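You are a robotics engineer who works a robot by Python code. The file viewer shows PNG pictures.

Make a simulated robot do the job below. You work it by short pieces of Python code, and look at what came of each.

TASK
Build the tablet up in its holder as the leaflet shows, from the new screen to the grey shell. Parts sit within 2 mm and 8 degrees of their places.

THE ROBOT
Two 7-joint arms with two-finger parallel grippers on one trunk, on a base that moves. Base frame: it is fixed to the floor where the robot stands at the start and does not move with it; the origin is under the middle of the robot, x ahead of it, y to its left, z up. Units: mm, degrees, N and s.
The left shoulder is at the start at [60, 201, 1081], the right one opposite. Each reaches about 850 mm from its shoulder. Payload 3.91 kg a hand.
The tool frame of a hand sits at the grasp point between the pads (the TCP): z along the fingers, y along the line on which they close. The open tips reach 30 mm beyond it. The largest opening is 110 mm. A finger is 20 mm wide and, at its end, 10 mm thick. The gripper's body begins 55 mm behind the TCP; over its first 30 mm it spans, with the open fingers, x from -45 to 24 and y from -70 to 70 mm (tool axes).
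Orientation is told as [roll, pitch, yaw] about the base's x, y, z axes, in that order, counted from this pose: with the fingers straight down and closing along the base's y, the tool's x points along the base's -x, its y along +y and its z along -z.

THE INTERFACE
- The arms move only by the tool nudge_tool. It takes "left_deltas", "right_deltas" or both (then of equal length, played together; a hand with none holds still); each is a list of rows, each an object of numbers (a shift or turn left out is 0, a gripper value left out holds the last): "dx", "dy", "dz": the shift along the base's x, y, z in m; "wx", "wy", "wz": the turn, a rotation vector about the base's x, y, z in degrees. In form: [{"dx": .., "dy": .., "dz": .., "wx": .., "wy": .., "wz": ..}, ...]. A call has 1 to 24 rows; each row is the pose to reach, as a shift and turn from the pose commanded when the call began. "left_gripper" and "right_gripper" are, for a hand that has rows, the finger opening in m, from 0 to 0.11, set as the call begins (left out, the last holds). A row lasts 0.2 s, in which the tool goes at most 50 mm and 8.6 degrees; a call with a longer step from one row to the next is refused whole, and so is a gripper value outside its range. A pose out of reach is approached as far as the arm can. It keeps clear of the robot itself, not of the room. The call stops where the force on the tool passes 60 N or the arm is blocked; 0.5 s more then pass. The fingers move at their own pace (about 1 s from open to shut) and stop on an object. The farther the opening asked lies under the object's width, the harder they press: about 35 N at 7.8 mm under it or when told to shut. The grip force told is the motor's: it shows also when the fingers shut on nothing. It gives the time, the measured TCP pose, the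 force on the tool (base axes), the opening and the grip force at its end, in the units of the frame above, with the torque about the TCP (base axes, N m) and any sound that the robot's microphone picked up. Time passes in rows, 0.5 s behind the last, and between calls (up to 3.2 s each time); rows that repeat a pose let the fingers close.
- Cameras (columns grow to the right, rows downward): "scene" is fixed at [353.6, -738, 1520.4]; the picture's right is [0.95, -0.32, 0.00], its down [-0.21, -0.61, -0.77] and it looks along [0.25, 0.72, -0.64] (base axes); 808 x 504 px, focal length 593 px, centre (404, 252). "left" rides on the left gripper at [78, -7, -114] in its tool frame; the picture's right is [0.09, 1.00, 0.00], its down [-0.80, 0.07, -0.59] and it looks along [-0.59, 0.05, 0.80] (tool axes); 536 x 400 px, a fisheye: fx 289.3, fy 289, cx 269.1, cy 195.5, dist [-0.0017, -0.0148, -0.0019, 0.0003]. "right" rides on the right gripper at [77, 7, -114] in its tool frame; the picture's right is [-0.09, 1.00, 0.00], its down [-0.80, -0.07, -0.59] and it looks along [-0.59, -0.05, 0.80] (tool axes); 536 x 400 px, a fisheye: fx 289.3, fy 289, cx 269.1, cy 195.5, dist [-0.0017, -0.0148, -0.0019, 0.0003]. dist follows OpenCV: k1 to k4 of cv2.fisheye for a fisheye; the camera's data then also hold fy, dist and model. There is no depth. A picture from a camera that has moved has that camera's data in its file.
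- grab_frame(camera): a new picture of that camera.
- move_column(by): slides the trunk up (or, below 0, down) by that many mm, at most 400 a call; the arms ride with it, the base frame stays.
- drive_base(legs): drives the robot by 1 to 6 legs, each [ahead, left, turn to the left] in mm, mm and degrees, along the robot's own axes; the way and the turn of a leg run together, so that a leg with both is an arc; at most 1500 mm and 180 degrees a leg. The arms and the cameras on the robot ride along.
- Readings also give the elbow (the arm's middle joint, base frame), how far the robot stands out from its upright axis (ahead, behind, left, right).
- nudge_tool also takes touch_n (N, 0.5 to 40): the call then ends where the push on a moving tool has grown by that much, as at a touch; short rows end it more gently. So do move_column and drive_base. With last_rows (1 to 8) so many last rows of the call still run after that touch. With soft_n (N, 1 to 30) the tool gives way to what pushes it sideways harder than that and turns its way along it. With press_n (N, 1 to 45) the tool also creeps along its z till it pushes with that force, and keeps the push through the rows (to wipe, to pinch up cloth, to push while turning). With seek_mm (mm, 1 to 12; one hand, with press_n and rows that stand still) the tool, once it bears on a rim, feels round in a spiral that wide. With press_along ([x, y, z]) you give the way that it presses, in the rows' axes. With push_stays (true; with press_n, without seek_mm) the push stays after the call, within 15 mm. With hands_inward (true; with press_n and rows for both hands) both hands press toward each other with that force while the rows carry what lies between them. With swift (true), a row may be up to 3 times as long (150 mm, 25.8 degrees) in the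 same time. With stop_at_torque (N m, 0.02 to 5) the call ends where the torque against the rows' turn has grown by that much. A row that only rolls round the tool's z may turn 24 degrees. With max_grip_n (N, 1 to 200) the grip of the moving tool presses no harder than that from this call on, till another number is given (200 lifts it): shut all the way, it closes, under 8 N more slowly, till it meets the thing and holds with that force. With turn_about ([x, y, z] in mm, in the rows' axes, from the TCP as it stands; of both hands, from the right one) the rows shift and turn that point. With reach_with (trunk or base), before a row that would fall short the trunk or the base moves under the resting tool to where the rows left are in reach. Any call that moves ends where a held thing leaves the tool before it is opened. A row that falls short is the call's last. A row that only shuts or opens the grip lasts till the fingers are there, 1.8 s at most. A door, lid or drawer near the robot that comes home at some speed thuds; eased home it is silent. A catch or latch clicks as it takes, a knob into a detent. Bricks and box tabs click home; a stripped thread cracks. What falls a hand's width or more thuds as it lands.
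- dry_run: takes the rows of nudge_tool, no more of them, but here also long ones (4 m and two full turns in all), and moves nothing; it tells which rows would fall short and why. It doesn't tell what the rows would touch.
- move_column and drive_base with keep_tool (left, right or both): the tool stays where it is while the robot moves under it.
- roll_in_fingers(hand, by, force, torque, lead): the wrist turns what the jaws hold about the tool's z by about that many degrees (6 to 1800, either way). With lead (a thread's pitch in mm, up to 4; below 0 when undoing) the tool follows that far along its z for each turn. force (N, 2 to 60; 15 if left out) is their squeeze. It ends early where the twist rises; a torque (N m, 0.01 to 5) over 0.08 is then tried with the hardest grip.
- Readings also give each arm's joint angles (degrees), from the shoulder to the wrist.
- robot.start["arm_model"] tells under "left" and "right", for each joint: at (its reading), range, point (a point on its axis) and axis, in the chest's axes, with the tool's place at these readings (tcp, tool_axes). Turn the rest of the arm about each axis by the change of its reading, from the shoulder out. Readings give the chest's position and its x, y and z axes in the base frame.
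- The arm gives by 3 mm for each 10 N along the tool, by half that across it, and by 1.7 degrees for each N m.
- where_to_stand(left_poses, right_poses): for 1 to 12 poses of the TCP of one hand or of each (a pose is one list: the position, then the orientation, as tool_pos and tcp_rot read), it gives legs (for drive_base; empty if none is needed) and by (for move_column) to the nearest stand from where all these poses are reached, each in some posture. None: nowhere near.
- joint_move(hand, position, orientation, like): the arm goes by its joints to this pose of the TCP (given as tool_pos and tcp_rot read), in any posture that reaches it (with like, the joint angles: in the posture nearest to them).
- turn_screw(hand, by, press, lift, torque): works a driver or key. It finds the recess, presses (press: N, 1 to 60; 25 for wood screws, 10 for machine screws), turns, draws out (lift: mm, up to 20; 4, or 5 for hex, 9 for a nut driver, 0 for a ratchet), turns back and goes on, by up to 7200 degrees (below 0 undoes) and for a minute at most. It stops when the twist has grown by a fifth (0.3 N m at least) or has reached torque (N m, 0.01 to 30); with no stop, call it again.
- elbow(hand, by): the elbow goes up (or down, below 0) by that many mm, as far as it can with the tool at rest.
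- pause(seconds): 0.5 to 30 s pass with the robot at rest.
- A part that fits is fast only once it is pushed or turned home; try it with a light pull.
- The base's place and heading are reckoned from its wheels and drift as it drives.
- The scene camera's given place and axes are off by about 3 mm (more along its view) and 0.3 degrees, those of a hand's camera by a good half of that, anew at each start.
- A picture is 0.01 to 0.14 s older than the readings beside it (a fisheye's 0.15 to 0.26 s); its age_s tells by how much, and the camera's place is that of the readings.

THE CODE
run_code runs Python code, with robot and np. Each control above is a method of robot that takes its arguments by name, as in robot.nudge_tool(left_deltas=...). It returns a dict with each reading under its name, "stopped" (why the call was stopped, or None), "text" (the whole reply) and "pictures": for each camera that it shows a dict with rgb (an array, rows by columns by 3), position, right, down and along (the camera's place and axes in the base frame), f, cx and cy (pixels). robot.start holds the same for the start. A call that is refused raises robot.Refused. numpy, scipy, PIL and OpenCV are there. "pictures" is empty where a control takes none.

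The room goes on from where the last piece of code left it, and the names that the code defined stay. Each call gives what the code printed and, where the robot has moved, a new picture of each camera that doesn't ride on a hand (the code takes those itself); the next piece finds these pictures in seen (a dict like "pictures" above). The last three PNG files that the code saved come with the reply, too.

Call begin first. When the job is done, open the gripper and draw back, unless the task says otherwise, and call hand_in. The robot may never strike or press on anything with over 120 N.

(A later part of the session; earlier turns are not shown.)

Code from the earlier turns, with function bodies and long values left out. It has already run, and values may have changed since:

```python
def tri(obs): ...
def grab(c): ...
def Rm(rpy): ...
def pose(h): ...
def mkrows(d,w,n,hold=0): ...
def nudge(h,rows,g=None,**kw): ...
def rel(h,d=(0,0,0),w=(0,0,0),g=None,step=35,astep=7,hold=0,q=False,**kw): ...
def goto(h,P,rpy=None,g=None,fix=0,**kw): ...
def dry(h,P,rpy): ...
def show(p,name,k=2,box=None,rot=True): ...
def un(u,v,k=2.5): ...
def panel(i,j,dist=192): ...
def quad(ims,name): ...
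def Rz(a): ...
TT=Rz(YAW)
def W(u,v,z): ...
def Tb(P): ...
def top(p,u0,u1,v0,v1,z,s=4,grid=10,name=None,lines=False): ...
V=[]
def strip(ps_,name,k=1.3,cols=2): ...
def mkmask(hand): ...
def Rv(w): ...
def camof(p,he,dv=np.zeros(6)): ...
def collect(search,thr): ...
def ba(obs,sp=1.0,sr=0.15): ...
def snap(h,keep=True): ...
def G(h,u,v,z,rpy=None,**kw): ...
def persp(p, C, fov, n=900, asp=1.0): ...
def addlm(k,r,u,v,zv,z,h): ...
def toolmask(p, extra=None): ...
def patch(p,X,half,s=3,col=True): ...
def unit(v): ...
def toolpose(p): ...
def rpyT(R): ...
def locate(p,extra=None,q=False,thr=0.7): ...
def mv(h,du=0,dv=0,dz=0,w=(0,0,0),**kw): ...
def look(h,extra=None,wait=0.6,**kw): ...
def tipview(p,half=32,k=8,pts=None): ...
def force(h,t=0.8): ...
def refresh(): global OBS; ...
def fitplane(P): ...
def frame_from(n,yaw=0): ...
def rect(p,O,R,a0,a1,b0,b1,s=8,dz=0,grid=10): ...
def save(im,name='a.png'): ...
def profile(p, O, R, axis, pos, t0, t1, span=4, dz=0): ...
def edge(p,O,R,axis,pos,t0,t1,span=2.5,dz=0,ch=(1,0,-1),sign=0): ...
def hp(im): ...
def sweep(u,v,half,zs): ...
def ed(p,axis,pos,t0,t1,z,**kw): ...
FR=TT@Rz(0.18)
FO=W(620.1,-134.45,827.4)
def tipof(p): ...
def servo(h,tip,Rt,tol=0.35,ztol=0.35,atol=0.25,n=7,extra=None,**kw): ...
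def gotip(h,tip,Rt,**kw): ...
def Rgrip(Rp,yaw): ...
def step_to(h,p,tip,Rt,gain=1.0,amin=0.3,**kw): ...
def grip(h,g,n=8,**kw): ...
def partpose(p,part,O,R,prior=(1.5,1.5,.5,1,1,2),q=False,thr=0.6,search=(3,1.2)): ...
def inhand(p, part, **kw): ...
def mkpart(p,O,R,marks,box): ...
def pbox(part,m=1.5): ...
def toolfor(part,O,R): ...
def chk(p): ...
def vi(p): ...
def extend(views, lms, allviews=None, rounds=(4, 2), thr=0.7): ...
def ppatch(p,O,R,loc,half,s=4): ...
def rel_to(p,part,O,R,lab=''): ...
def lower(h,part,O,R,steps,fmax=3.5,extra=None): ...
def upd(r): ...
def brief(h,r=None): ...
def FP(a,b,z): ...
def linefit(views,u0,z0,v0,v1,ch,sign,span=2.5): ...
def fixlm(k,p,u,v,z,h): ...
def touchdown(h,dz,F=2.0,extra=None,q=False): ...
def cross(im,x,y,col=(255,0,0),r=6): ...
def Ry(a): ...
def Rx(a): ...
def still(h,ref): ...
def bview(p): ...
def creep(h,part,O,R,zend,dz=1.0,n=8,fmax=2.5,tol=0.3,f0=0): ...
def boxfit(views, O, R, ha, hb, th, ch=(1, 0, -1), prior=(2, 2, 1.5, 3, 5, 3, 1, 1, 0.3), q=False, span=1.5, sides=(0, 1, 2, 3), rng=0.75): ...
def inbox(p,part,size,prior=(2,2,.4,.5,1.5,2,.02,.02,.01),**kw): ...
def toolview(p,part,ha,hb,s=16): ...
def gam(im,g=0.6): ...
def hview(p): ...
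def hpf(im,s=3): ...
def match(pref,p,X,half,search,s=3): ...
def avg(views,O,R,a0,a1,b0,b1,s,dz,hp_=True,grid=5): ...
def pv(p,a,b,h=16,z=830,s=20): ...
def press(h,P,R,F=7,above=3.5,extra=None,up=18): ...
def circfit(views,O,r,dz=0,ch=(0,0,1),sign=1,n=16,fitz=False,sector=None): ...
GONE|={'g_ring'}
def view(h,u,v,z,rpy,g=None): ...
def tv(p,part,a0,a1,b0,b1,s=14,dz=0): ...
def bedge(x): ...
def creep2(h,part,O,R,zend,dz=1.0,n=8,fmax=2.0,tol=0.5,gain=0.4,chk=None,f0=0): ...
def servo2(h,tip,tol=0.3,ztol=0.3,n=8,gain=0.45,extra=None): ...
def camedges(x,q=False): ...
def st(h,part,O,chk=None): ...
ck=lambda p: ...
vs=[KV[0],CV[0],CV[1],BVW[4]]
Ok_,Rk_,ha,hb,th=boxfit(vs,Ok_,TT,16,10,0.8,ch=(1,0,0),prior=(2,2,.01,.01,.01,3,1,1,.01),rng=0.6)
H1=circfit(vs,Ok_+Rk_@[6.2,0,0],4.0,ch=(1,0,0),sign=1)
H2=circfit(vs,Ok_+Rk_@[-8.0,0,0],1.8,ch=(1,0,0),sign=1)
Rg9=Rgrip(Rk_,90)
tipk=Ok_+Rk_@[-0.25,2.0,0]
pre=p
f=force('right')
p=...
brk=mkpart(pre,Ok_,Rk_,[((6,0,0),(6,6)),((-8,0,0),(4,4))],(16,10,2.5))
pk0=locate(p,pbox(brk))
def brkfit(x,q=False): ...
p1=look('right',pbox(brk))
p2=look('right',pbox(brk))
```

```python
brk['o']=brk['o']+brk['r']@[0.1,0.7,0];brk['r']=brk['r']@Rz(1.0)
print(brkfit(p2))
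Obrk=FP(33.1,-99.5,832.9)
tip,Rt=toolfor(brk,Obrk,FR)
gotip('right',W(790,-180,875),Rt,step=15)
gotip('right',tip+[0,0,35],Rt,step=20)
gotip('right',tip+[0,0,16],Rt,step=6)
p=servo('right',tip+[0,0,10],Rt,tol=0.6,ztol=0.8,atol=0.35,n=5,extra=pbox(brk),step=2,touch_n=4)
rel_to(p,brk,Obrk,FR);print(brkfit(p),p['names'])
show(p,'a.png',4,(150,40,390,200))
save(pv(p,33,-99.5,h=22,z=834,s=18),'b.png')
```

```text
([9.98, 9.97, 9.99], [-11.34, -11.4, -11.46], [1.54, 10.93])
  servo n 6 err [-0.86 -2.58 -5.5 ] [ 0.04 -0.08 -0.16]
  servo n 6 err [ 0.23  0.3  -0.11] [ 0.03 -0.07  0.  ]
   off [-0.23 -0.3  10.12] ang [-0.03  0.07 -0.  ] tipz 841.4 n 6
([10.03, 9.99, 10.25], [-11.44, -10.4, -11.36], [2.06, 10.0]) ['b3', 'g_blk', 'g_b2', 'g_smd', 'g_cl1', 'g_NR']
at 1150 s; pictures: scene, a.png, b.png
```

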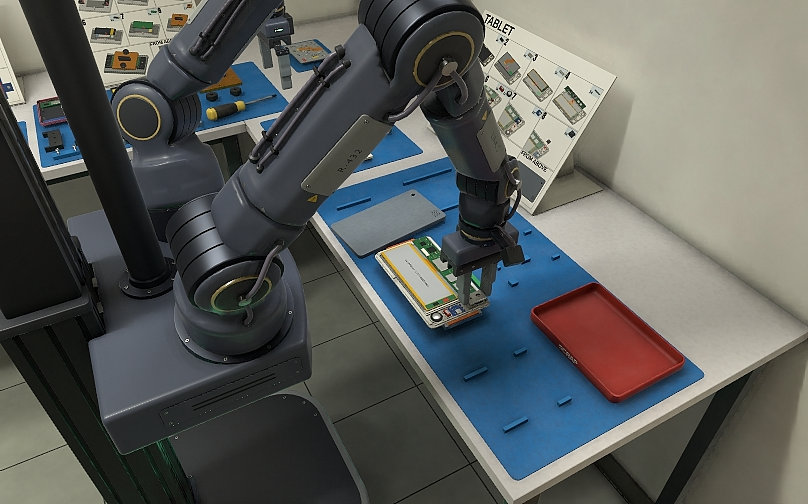

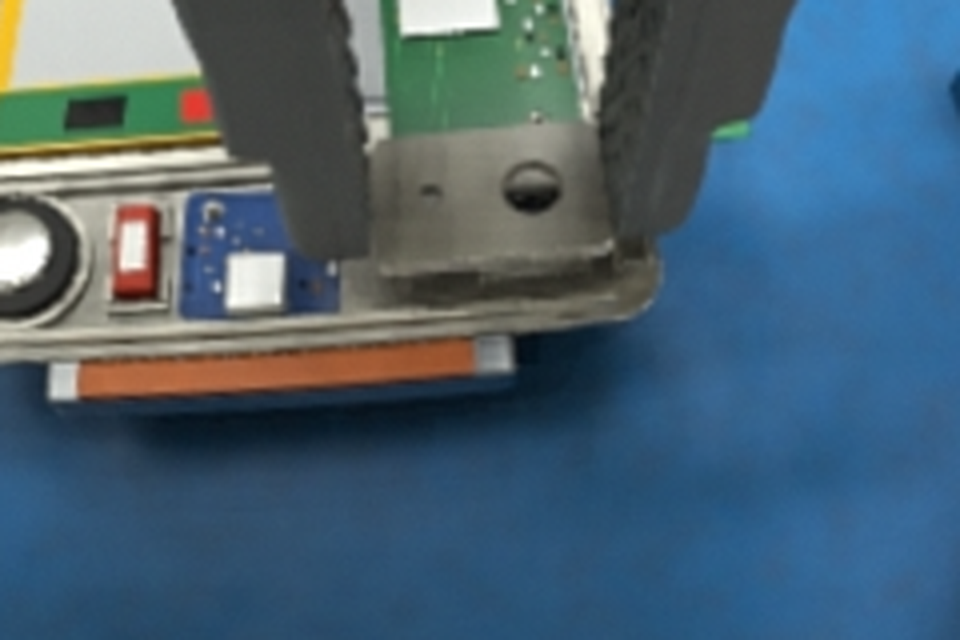

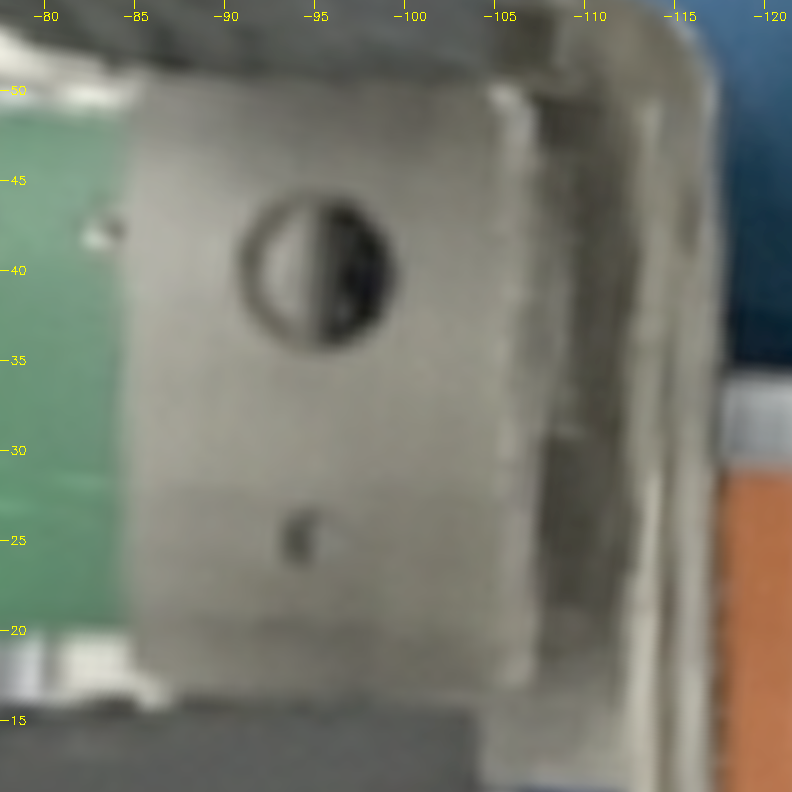

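```python
mv('right',0.1,0.1,-3.8,step=1.0,touch_n=4)
ck=lambda p:brkfit(p)[0]
for i in range(10):
    p,d,f=st('right',brk,Obrk,ck)
    ok=np.abs(d[:2]).max()<0.35
    if f[2]>2.2 or (ok and d[2]<5.3) or i==9: break
    c=-d*0.6;c[2]=-np.clip(d[2]-5.0,-0.6,0.8)
    rel('right',FR@c,step=0.6,q=True,touch_n=4)
save(pv(p,33,-99.5,h=20,z=834.5,s=22),'b.png')
```

```text
off [ 0.15 -0.24  5.95] tipz 837.24 n 6 F [-0.4 -0.2 -0.2] [10.1, 10.06, 9.97]
  off [0.15 0.22 5.26] tipz 836.55 n 6 F [-0.1  0.6 -0.3] [10.03, 10.04, 9.91]
at 1153 s; pictures: scene, b.png
```

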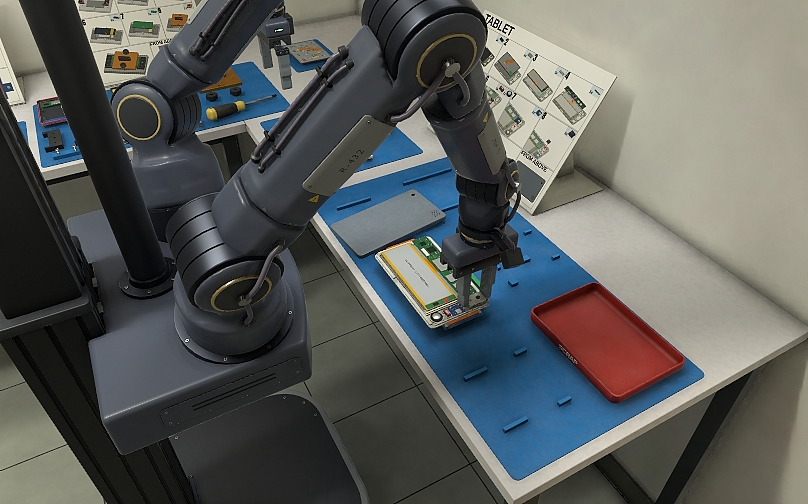

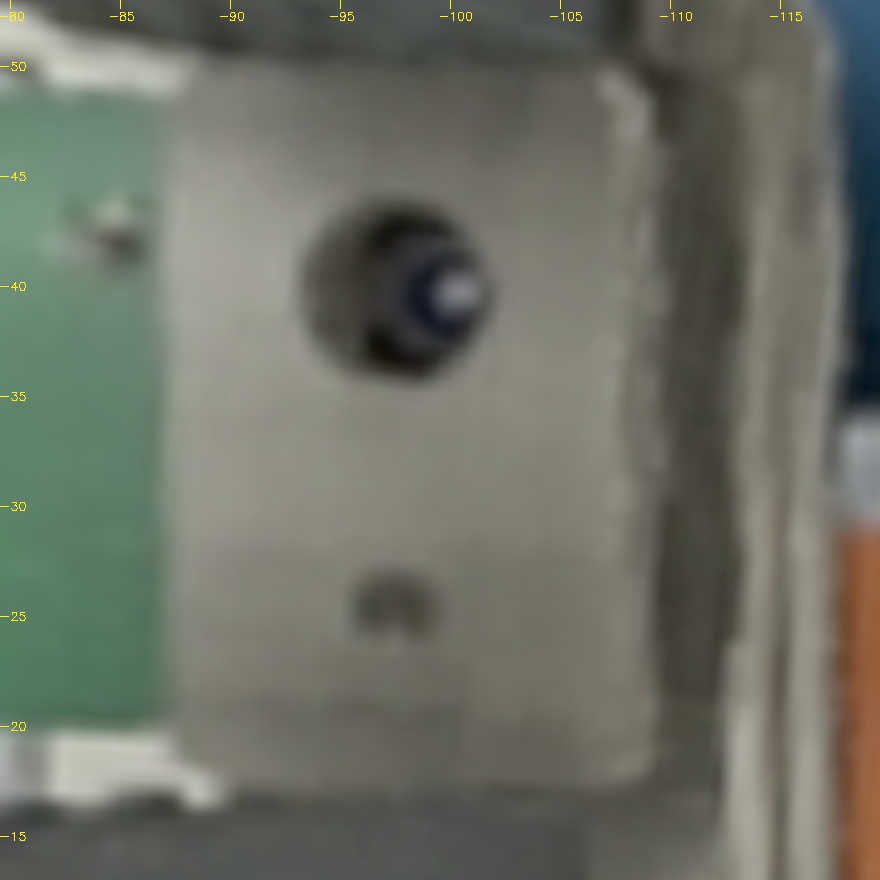

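```python
Obrk=FP(32.95,-99.5,832.9)
for i in range(10):
    p,d,f=st('right',brk,Obrk,ck)
    if f[2]>1.6 or d[2]<1.6 or i==9: break
    ok=np.abs(d[:2]).max()<0.45 or d[2]<3
    c=-d*(0.4 if ok else 0.6);c[2]=-0.8 if ok else 0
    rel('right',FR@c,step=0.6,q=True,touch_n=4)
save(pv(p,33,-99.5,h=20,z=834.3,s=22),'b.png')
```

```text
off [0.33 0.19 5.31] tipz 836.6 n 6 F [-0.3 -0.8  0.1] [10.06, 10.19, 9.87]
  off [-0.25 -0.28  4.78] tipz 836.07 n 6 F [-0.5  0.2  0.7] [10.12, 10.0, 10.02]
  off [-0.2  -0.29  4.81] tipz 836.1 n 6 F [ 0.5 -0.2  0.9] [10.15, 10.07, 10.09]
  off [-0.22  0.23  4.04] tipz 835.33 n 6 F [ 0.6  0.  -0.3] [10.11, 10.02, 10.08]
  off [-0.15 -0.82  3.03] tipz 834.32 n 5 F [1.1 0.1 0.9] [11.46, 11.48, 11.39]
  off [-0.58  0.81  2.26] tipz 833.55 n 6 F [ 1.  -0.9 -0.1] [10.37, 10.41, 10.38]
  off [-0.19 -0.14  1.89] tipz 833.17 n 5 F [ 0.   0.1 -0.3] [11.37, 11.49, 11.38]
right F [ 0.6 -0.7  0.3] open 32.1 grip 10.7 stop stopped in row 2 (right hand): the force on the tool changed by as much as was asked; the 
  off [-0.15  0.61  1.64] tipz 832.93 n 5 F [ 0.1 -0.1  0.2] [11.06, 11.06, 10.89]
  off [0.5  0.46 1.35] tipz 832.64 n 5 F [-1.   1.9  1. ] [11.18, 11.26, 11.25]
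at 1165 s; pictures: scene, b.png
```

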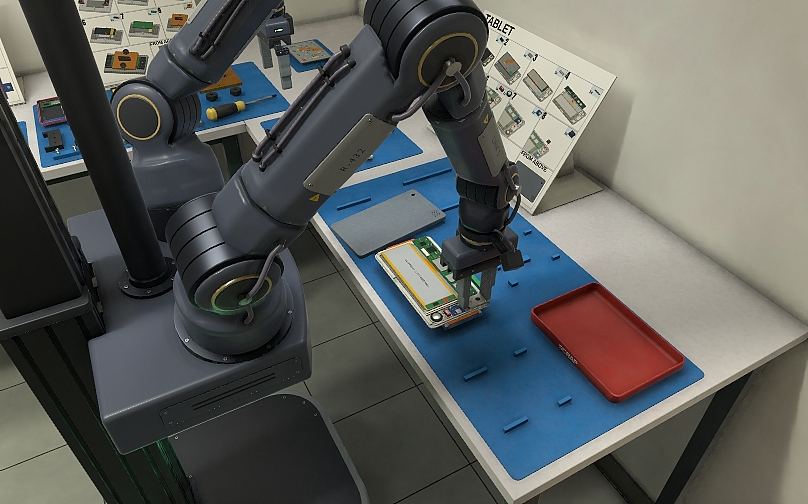

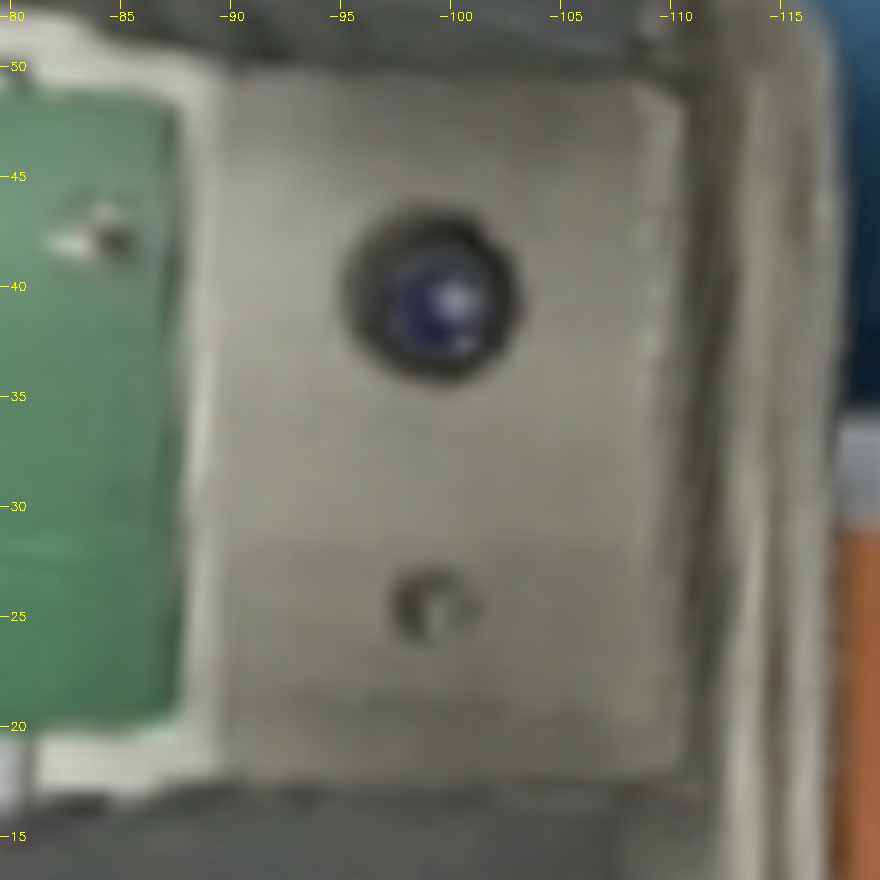

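```python
mv('right',-0.4,-0.3,0,step=0.5)
p,d,f=st('right',brk,Obrk)
grip('right',36,n=6)
force('right');p1=look('right',pbox(brk),wait=0)
mv('right',0,0,6,step=1.5);force('right')
mv('right',0,0,14,step=4)
grip('right',60,n=6,max_grip_n=200)
GONE.add('g_wall')
p=look('right');V.append(p)
save(np.hstack([pv(p1,33,-99.5,h=20,z=832.9,s=14),pv(p,33,-99.5,h=20,z=832.9,s=14)]),'a.png')
G('right',645,-205,890,[0,-25,90],q=True); G('right',645,-195,876,[0,-50,90],q=True)
p=look('right')
save(gam(persp(p,FP(28,-99.5,830),70,1100,0.5),0.8),'b.png')
```

```text
off [0.55 0.36 1.3 ] tipz 832.59 n 5 F [-0.3  2.   1.6] 
right F [-0.5 -0.4  2.4] open 37.0 grip 0.0 stop 
   F(table) [-1.1  1.5  1.1] T [ 0.01  0.08 -0.05] open 37.0 grip 0.2
right n 5 ok 4 tip [ 653.56 -232.7   832.6 ] rpy [ 0.49  0.05 89.42] read tip [ 652.7 -232.4  832.7] dv [ 0.  -0.3 -0.1]
   F(table) [ 1.   0.5 -0.6] T [ 0.01 -0.01  0.01] open 36.2 grip 0.0
right F [ 0.2 -0.1  0.3] open 59.6 grip 0.1 stop 
right n 6 ok 4 tip [ 652.81 -233.38  850.84] rpy [ 0.19  0.11 89.36] read tip [ 652.2 -233.6  851.6] dv [ 0.4  0.4 -1.2]
locate: too few 0
at 1178 s; pictures: scene, a.png, b.png
```

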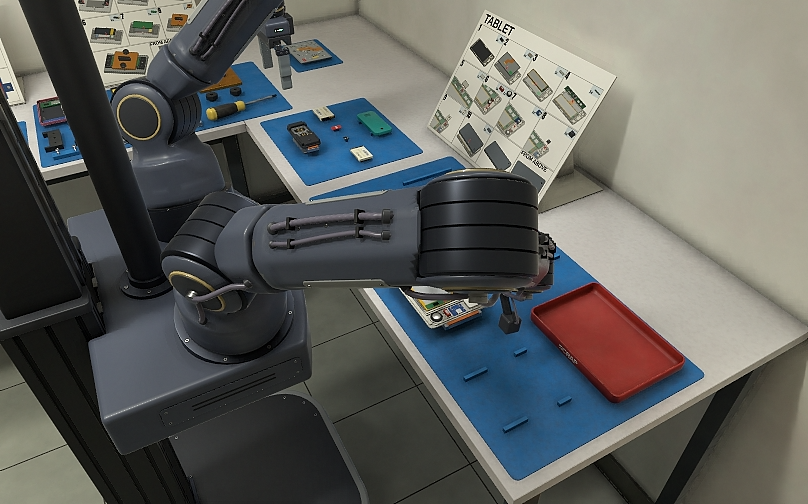

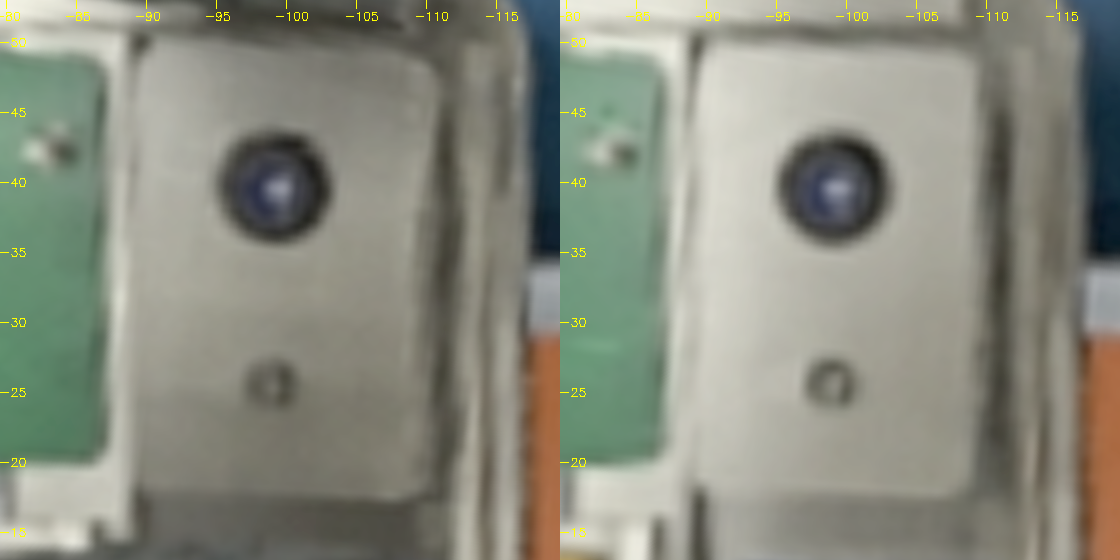

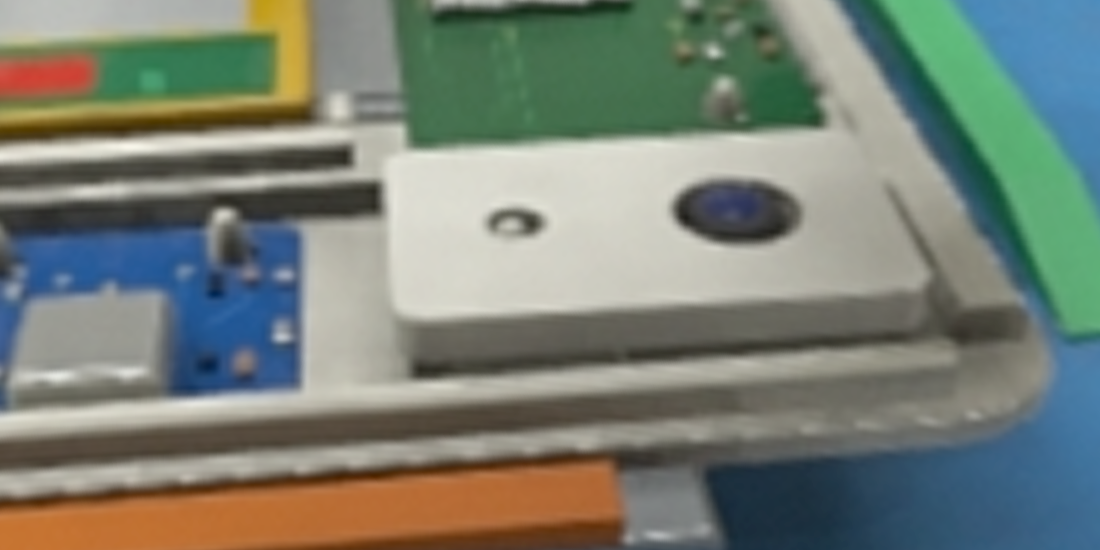

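```python
G('right',650,-215,890,[0,-25,90],q=True);G('right',653,-234,885,[0,0,90],q=True)
p=press('right',FP(32.5,-100,834.0),Rgrip(FR,90),F=9)
grip('right',60,n=6,max_grip_n=200)
p=look('right');V.append(p)
save(pv(p,33,-99.5,h=20,z=832.9,s=16),'a.png')
```

```text
right F [ 0.3 -1.1 -1. ] open 0.0 grip 27.8 stop 
  servo n 9 err [-0.33 -2.18 -4.24] [-0.12 -0.01  0.24]
  servo n 8 err [1.12 0.42 0.73] [-0.23  0.01  0.21]
  servo n 8 err [ 0.52 -0.18  0.16] [-0.18  0.05  0.24]
   F(table) [ 0.2 -0.5 -1.2] T [0.06 0.   0.  ] open 0.0 grip 26.9
right F [0.3 0.4 0.1] open 0.0 grip 27.1 stop stopped in row 8 (right hand): the force on the tool changed by as much as was asked; the 
   F(table) [-0.  -0.2  1.2] T [-0.02 -0.01  0.03] open 0.0 grip 27.5
     tip [ 32.55 -99.33] 835.01 8
   F(table) [-1.2  0.7  4.4] T [0.01 0.02 0.03] open 0.0 grip 27.1
     tip [ 32.55 -99.69] 834.97 8
   F(table) [0.2 0.6 6.3] T [-0.03 -0.01  0.  ] open 0.0 grip 27.2
     tip [ 32.58 -99.72] 834.76 8
   F(table) [-0.8 -1.3 10.5] T [-0.07 -0.02 -0.03] open 0.0 grip 27.3
     tip [ 32.52 -99.58] 834.53 8
right F [ 0.2 -1.2 -0.2] open 60.2 grip 0.0 stop 
right n 6 ok 5 tip [ 653.64 -233.5   848.07] rpy [ 0.15 -0.05 90.42] read tip [ 651.9 -234.2  848.6] dv [ 0.5  1.1 -1. ]
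at 1198 s; pictures: scene, a.png
```

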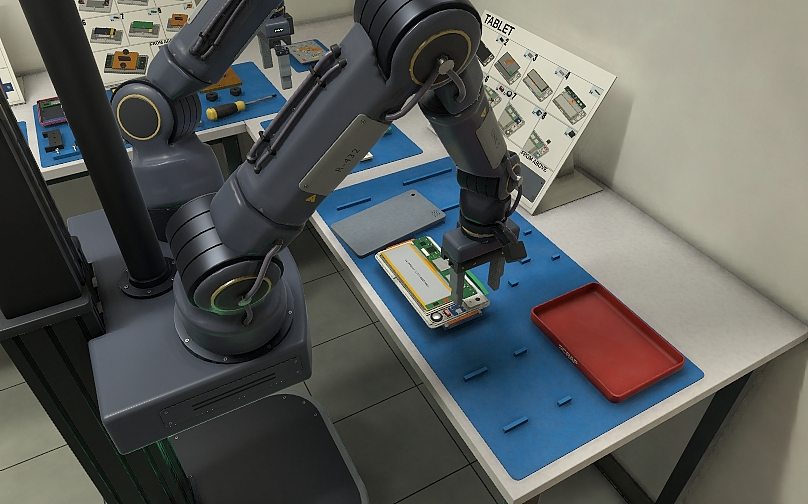

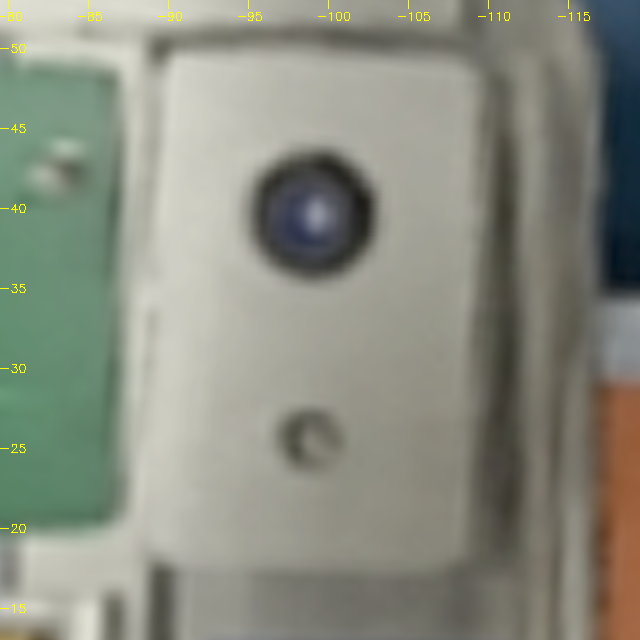

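```python
G('right',653,-230,900,[0,0,45],q=True,g=10);G('right',653,-234,885,[0,0,0],q=True)
P_=FP(32.5,-99.6,834.5);R_=Rgrip(FR,0)
gotip('right',P_+[0,0,9],R_,step=8)
p=servo('right',P_+[0,0,3.5],R_,tol=0.6,ztol=1.2,atol=0.5,n=5,step=3,touch_n=3)
f0=force('right',0.5)
mv('right',0,0,-6,step=0.6,touch_n=3)
for i in range(8):
    mv('right',0,0,-1.0,step=0.5);f=force('right',0.5);p=look('right',wait=0,q=True);print('     tip',(FR.T@(tipof(p)-FO))[:2].round(2),tipof(p)[2].round(2),len(p['names']))
    if f[2]-f0[2]>11: break
mv('right',0,0,22,step=4)
grip('right',70,n=6,max_grip_n=200)
p=view('right',680,-200,905,[0,0,0])
show(p,'a.png',2)
```

```text
servo n 15 err [ 1.84 -1.22 -6.69] [-0.26 -0.15  0.2 ]
  servo n 14 err [-0.92 -0.08  0.5 ] [-0.24 -0.18  0.2 ]
  servo n 15 err [-0.33  0.29 -0.06] [-0.22 -0.18  0.23]
   F(table) [0.4 0.  0.2] T [ 0.01 -0.    0.02] open 10.5 grip 0.1
   !! heard: snap
right F [ 0.5 -0.2 -0.4] open 10.5 grip 0.2 stop stopped in row 8 (right hand): the force on the tool changed by as much as was asked; the 
   F(table) [-1.9  0.6  5. ] T [-0.02  0.02  0.01] open 10.3 grip 0.0
     tip [ 31.7  -99.55] 834.75 15
   F(table) [-2.   1.4  3.9] T [0.01 0.02 0.02] open 10.3 grip 0.0
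     tip [ 31.76 -99.64] 834.76 15
   F(table) [-2.  -0.1  7.9] T [0.01 0.01 0.02] open 10.3 grip 0.0
     tip [ 31.81 -99.67] 834.72 15
   F(table) [-3.2 -0.2 10.2] T [-0.02  0.1   0.01] open 10.3 grip 0.0
     tip [ 31.93 -99.67] 834.73 15
   F(table) [-1.3 -0.7 12.1] T [-0.02  0.03  0.01] open 10.3 grip 0.1
     tip [ 32.07 -99.59] 834.61 15
right F [-0.7  0.  -0.2] open 69.7 grip 0.0 stop 
right n 21 ok 19 tip [ 679.02 -198.27  877.27] rpy [-0.04 -0.12  0.08] read tip [ 680.8 -199.7  876.3] dv [-0.7 -0.8 -0.1]
at 1219 s; pictures: scene, a.png
```

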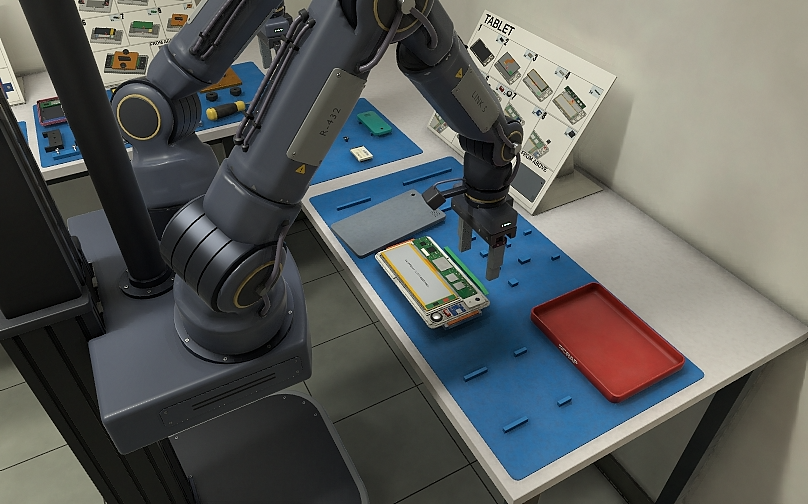

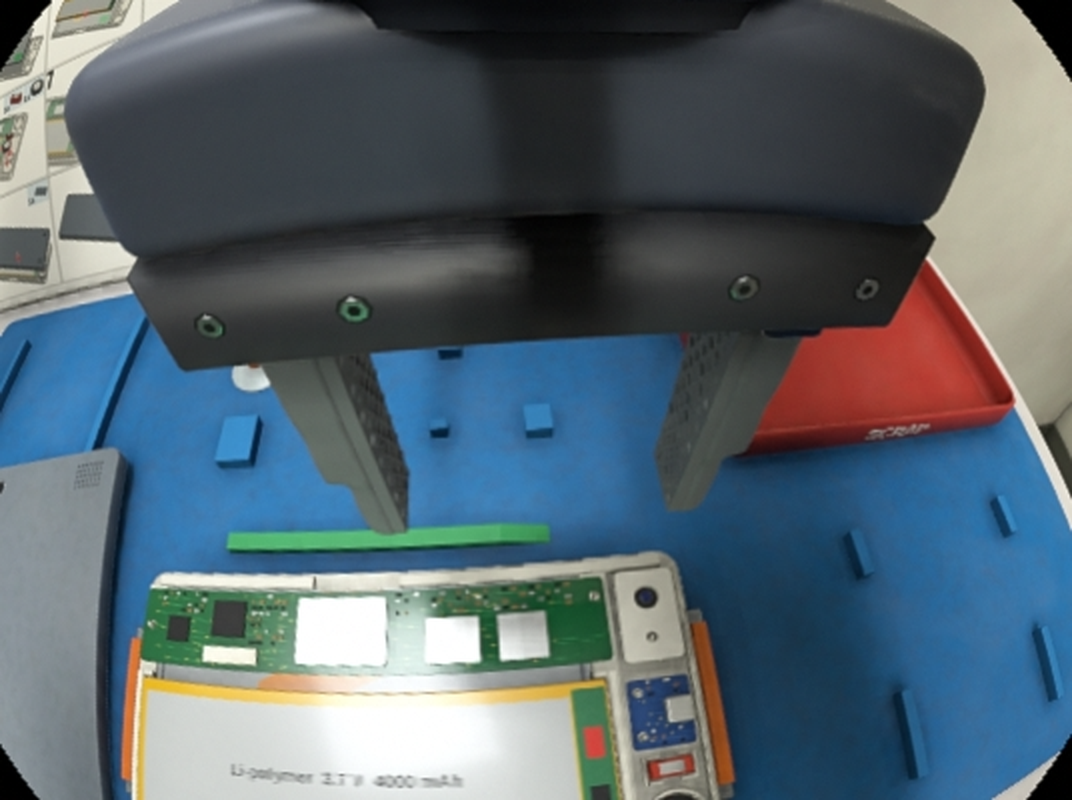

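```python
pA=view('right',660,-150,915,[0,0,0],g=100)
im=gam(rect(pA,FO,FR,-62,62,-120,95,5,dz=833-827.4),0.85);save(im,'a.png')
```

```text
right n 18 ok 18 tip [ 658.12 -149.69  884.7 ] rpy [-0.02  0.07  0.03] read tip [ 658.9 -151.7  884.6] dv [-0.8  0.3 -0.3]
at 1221 s; pictures: scene, a.png
```

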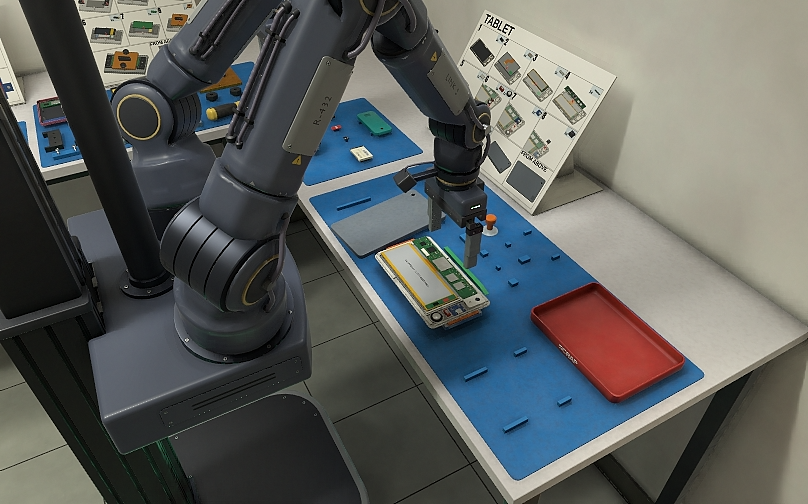

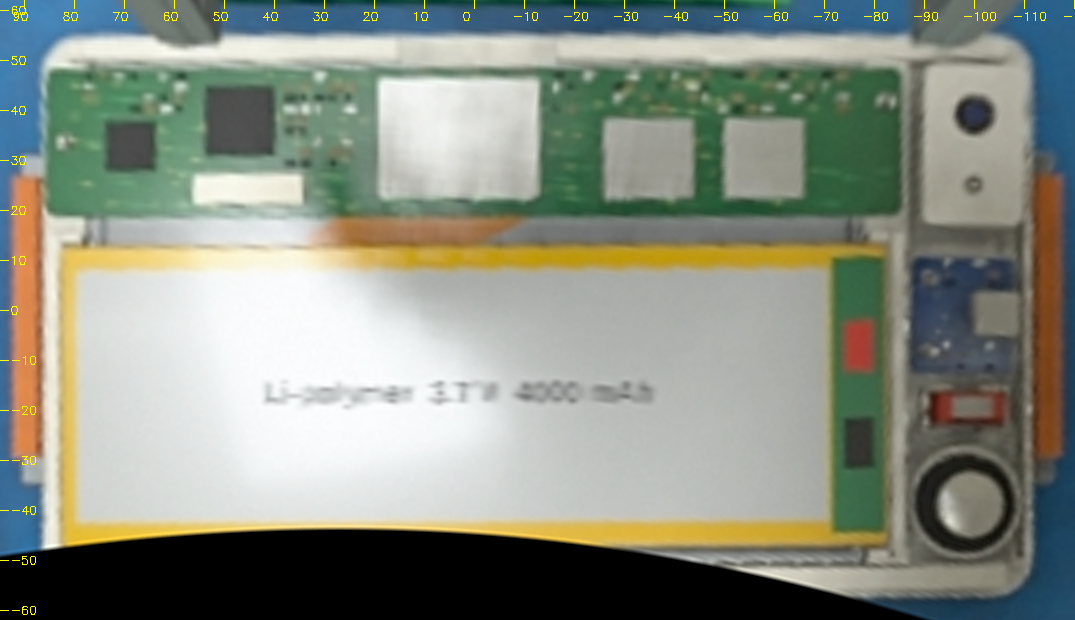

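```python
G('right',654,-90,900,[0,0,0],q=True)
p=press('right',FP(35,50,834.3),Rgrip(FR,0),F=11,up=25)
G('right',654,-192,890,[0,0,0],q=True)
p=press('right',FP(34,-58,834.3),Rgrip(FR,0),F=11,up=25)
```

```text
right F [0.3 0.2 1.1] open 0.2 grip 27.1 stop 
  servo n 14 err [ 0.5  -3.53 -4.92] [-0.18  0.25  0.25]
  servo n 14 err [ 0.1  -0.73 -1.64] [-0.13  0.28  0.25]
  servo n 14 err [0.03 0.84 0.12] [-0.23  0.24  0.28]
   F(table) [ 0.4  0.1 -0.7] T [-0.02 -0.01  0.  ] open 0.2 grip 26.8
right F [ 0.6 -0.4  0.2] open 0.2 grip 27.3 stop stopped in row 8 (right hand): the force on the tool changed by as much as was asked; the 
   F(table) [-0.4 -1.2  0.5] T [-0.02  0.01  0.02] open 0.2 grip 26.8
     tip [35.02 50.11] 834.77 13
   F(table) [-1.1  0.5  3.9] T [-0.01  0.1   0.03] open 0.2 grip 27.3
     tip [35.09 50.09] 834.65 13
   F(table) [ 0.9 -1.6  7.3] T [-0.05  0.08  0.02] open 0.2 grip 27.1
     tip [35.1  50.11] 834.61 13
   F(table) [-1.9  0.3 10. ] T [ 0.01  0.19 -0.05] open 0.2 grip 28.1
     tip [35.15 50.15] 834.34 13
   F(table) [-2.9 -0.7 12. ] T [-0.01  0.18  0.  ] open 0.2 grip 27.4
     tip [35.15 50.14] 834.36 13
  servo n 14 err [ 0.42 -1.45 -4.59] [ 0.34 -0.22  0.27]
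  servo n 13 err [-0.56  0.1  -0.47] [ 0.26 -0.3   0.27]
   F(table) [ 0.1 -0.3  0.2] T [ 0.01 -0.02 -0.02] open 0.2 grip 27.3
right F [-0.2 -0.4 -0.2] open 0.2 grip 27.6 stop stopped in row 11 (right hand): the force on the tool changed by as much as was asked; the
   F(table) [-1.   1.3  1.6] T [0.06 0.02 0.  ] open 0.2 grip 27.4
     tip [ 33.61 -58.68] 834.25 14
   F(table) [-1.7 -1.3  4.1] T [-0.02 -0.02 -0.02] open 0.2 grip 27.7
     tip [ 33.61 -58.69] 834.31 14
   F(table) [-0.2  0.8  7.1] T [0.02 0.05 0.02] open 0.2 grip 27.4
     tip [ 33.62 -58.65] 834.21 14
   F(table) [-1.5  0.3 12.7] T [0.02 0.06 0.  ] open 0.2 grip 27.5
     tip [ 33.64 -58.63] 834.13 13
at 1252 s; pictures: scene
```

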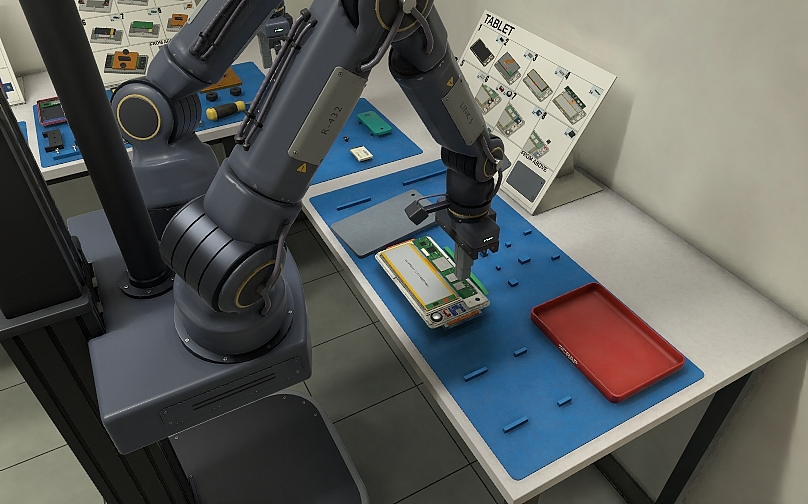

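```python
G('right',635,-215,905,[0,0,45],q=True);G('right',620,-235,895,[0,0,90],q=True)
Rt=FR@Rm([0,12,90])
e=[Rt@[s*10,0,0] for s in(-1,1)];low=min(e,key=lambda x:x[2]);print('low edge rel tip',FR.T@low)
P_=FP(-1.0,-104.0,831.7)-low
print(FR.T@(P_-FO))
gotip('right',P_+[0,0,25],Rt,step=10)
p=press('right',P_,Rt,F=9,up=25)
```

```text
low edge rel tip [ 0.          9.78147601 -2.07911691]
[  -1.         -113.78147601    6.37911691]
  servo n 3 err [-0.94 -2.08 -4.79] [0.2  0.34 0.2 ]
  servo n 3 err [-0.3   0.01 -1.17] [-0.06 -0.19  0.07]
   F(table) [-0.9 -1.3  0.3] T [-0.01  0.03 -0.01] open 0.2 grip 27.0
right F [0.7 0.2 0.2] open 0.2 grip 27.1 stop stopped in row 10 (right hand): the force on the tool changed by as much as was asked; the
   F(table) [1.1 0.2 3.8] T [-0.03 -0.04 -0.01] open 0.2 grip 27.8
     tip [  -0.22 -114.07] 833.95 3
   F(table) [0.6 0.4 4. ] T [ 0.01 -0.   -0.01] open 0.2 grip 27.5
     tip [  -0.24 -114.09] 833.93 3
   F(table) [-0.  -0.2  7.5] T [ 0.02 -0.02 -0.01] open 0.2 grip 27.1
     tip [  -0.24 -114.08] 833.8 3
   F(table) [-2.   1.2  8.4] T [ 0.03  0.02 -0.02] open 0.2 grip 27.3
     tip [  -0.21 -114.11] 833.89 3
   F(table) [-0.2 -1.2 14.4] T [ 0.04  0.03 -0.01] open 0.2 grip 27.5
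     tip [  -0.21 -114.18] 833.92 3
at 1269 s; pictures: scene
```

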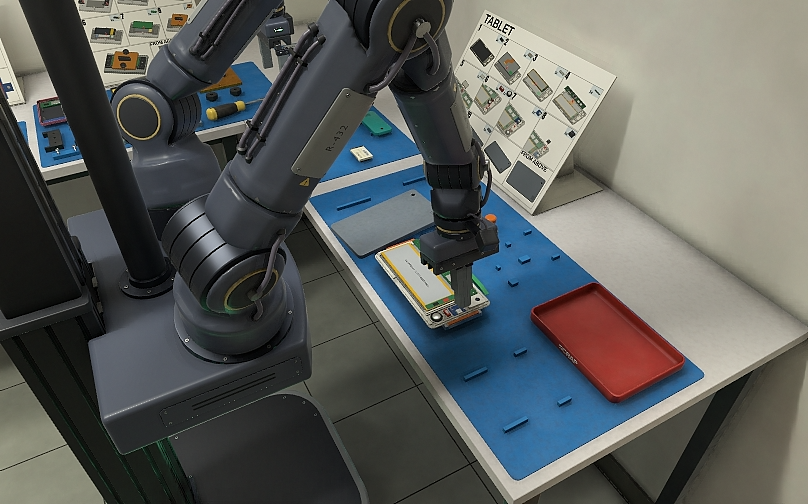

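```python
G('right',604,-234,885,[0,0,90],q=True)
p=press('right',FP(-16.5,-99.6,833.8),Rgrip(FR,90),F=11)
p=press('right',FP(-38.4,-99.56,835),Rgrip(FR,90),F=11)
grip('right',100,n=6,max_grip_n=200)
pB=view('right',620,-205,890,[0,0,90])
save(gam(rect(pB,FO,FR,-62,62,-122,-40,8,dz=832-827.4),0.85),'a.png')
G('right',615,-200,895,[0,-25,90],q=True); G('right',615,-185,880,[0,-50,90],q=True)
p=look('right');pob2=p
save(gam(persp(p,FP(0,-92,830),135,1300,0.5),0.8),'b.png')
```

```text
servo n 5 err [-0.61  0.76 -4.22] [-0.14 -0.07  0.02]
  servo n 4 err [0.87 0.53 0.62] [-0.17 -0.03  0.1 ]
   F(table) [-0.3 -0.1  0.1] T [-0.04  0.02 -0.03] open 0.2 grip 27.5
right F [ 0.7 -0.9  2.5] open 0.2 grip 27.4 stop stopped in row 9 (right hand): the force on the tool changed by as much as was asked; the 
   F(table) [-0.1 -1.4  4.5] T [-0.03 -0.01 -0.02] open 0.2 grip 27.3
     tip [ -15.91 -100.14] 833.0 4
   F(table) [-0.4 -1.1  4.7] T [-0.04  0.03  0.  ] open 0.2 grip 27.7
     tip [ -15.9  -100.16] 833.01 4
   F(table) [-0.2 -1.6  8.2] T [-0.06  0.02  0.01] open 0.2 grip 27.3
     tip [ -15.91 -100.17] 833.0 4
   F(table) [-1.1 -2.7 11.9] T [-0.05  0.07  0.01] open 0.2 grip 27.4
     tip [ -15.9  -100.16] 832.95 4
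  servo n 6 err [-2.19 -0.33 -5.74] [-0.23 -0.07  0.08]
  servo n 5 err [ 1.56 -0.64 -1.02] [-0.08 -0.08  0.11]
  servo n 4 err [0.74 0.34 0.23] [-0.05 -0.07  0.09]
   F(table) [1.  0.5 0.9] T [-0.   -0.01 -0.01] open 0.2 grip 27.0
right F [ 0.  -0.6  0.7] open 0.2 grip 27.1 stop stopped in row 6 (right hand): the force on the tool changed by as much as was asked; the 
   F(table) [ 0.9 -0.6  1.2] T [-0.05 -0.02  0.  ] open 0.2 grip 27.6
     tip [-37.28 -98.96] 834.33 3
   F(table) [ 0.2 -2.2  5.9] T [-0.09 -0.02  0.03] open 0.2 grip 27.4
     tip [-37.24 -98.94] 834.27 3
   F(table) [-0.1 -0.1  8. ] T [-0.04  0.04  0.03] open 0.2 grip 27.6
     tip [-37.24 -98.94] 834.21 3
   F(table) [-1.6 -2.1 10.9] T [-0.06  0.05 -0.01] open 0.2 grip 27.8
     tip [-37.3 -99. ] 834.34 3
   F(table) [-1.6 -1.8 10.8] T [-0.09  0.   -0.01] open 0.2 grip 26.9
     tip [-37.17 -98.91] 834.26 3
   F(table) [-0.3 -1.6 16.6] T [-0.05  0.03  0.01] open 0.2 grip 27.9
     tip [-37.11 -98.92] 834.13 3
right F [ 0.1 -0.3  0.5] open 99.8 grip 0.0 stop 
right n 17 ok 14 tip [ 619.68 -203.26  858.75] rpy [ 0.21 -0.29 90.1 ] read tip [ 619.1 -203.6  858.3] dv [-0.   0.8 -0.8]
right n 4 ok 4 tip [ 614.62 -160.53  862.81] rpy [  0.26 -50.11  89.71] read tip [ 614.5 -160.2  864.3] dv [ 0.4  0.3 -1.1]
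at 1302 s; pictures: scene, a.png, b.png
```

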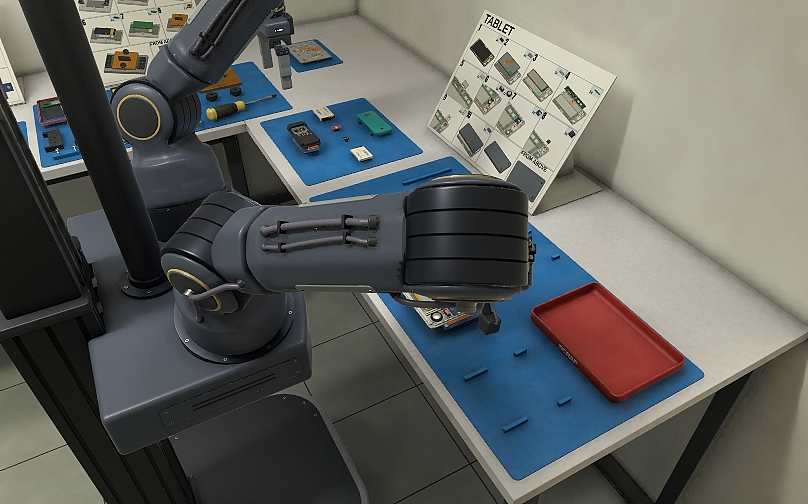

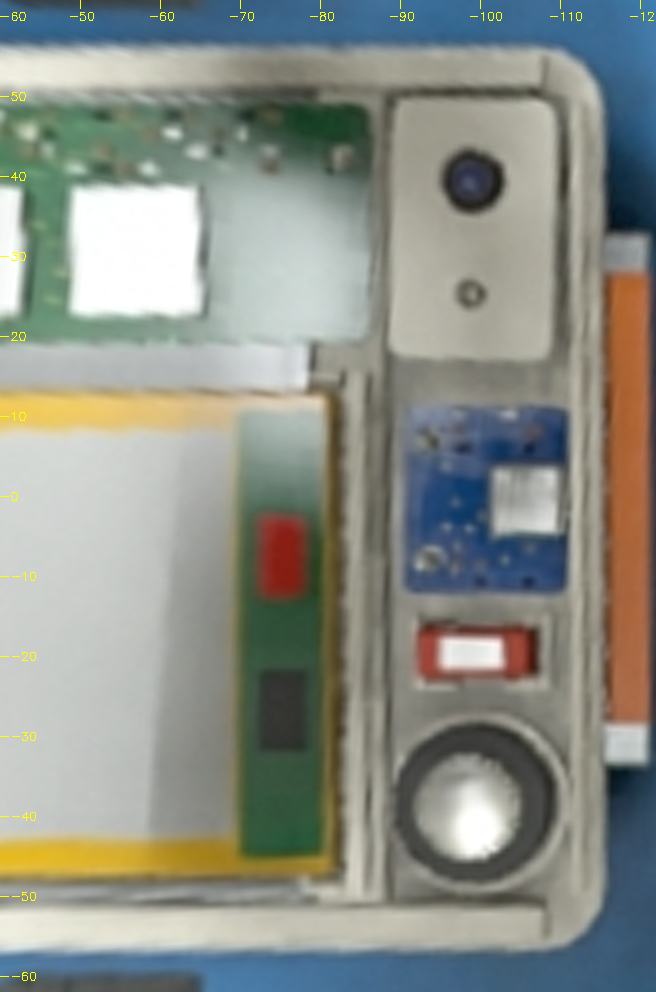

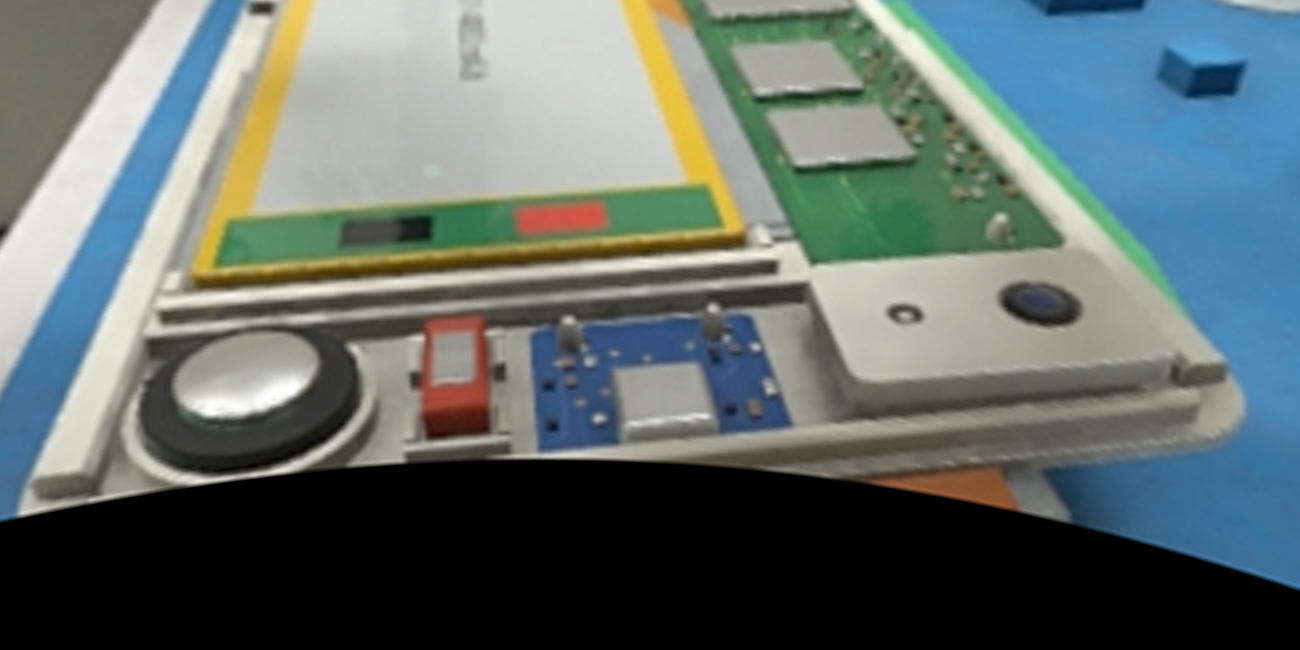

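```python
G('right',615,-200,900,[0,-25,90],q=True);G('right',660,-160,930,[0,0,90],q=True)
G('right',790,-80,935,[0,0,90],q=True)
U1=view('right',803,-60,915,[0,0,90],g=70)
G('right',803,-90,925,[0,-20,90],q=True)
U2=view('right',803,-70,905,[0,-42,90])
save(gam(persp(U2,W(803,-58,828),80,800,1.0),0.9),'a.png')
G('right',800,-70,935,[0,-15,90],q=True)
G('right',700,20,930,[0,0,90],q=True)
SV=[view('right',640,60,925,[0,0,92],g=100)]
show(SV[0],'b.png',2);show(U1,'c.png',2)
```

```text
right n 9 ok 8 tip [802.53 -58.57 883.14] rpy [-0.24 -0.11 89.93] read tip [801.1 -58.7 883.2] dv [-0.2  0.4 -0.4]
right n 5 ok 4 tip [802.98 -48.94 880.49] rpy [ -0.   -42.13  90.13] read tip [802.  -48.2 880.8] dv [ 0.1 -0.6 -0.8]
right n 2 ok 2 tip [639.65  60.35 895.69] rpy [-0.3  -0.08 91.75] read tip [639.1  60.6 896.2] dv [0.1 0.7 0.2]
at 1316 s; pictures: scene, a.png, b.png, c.png
```

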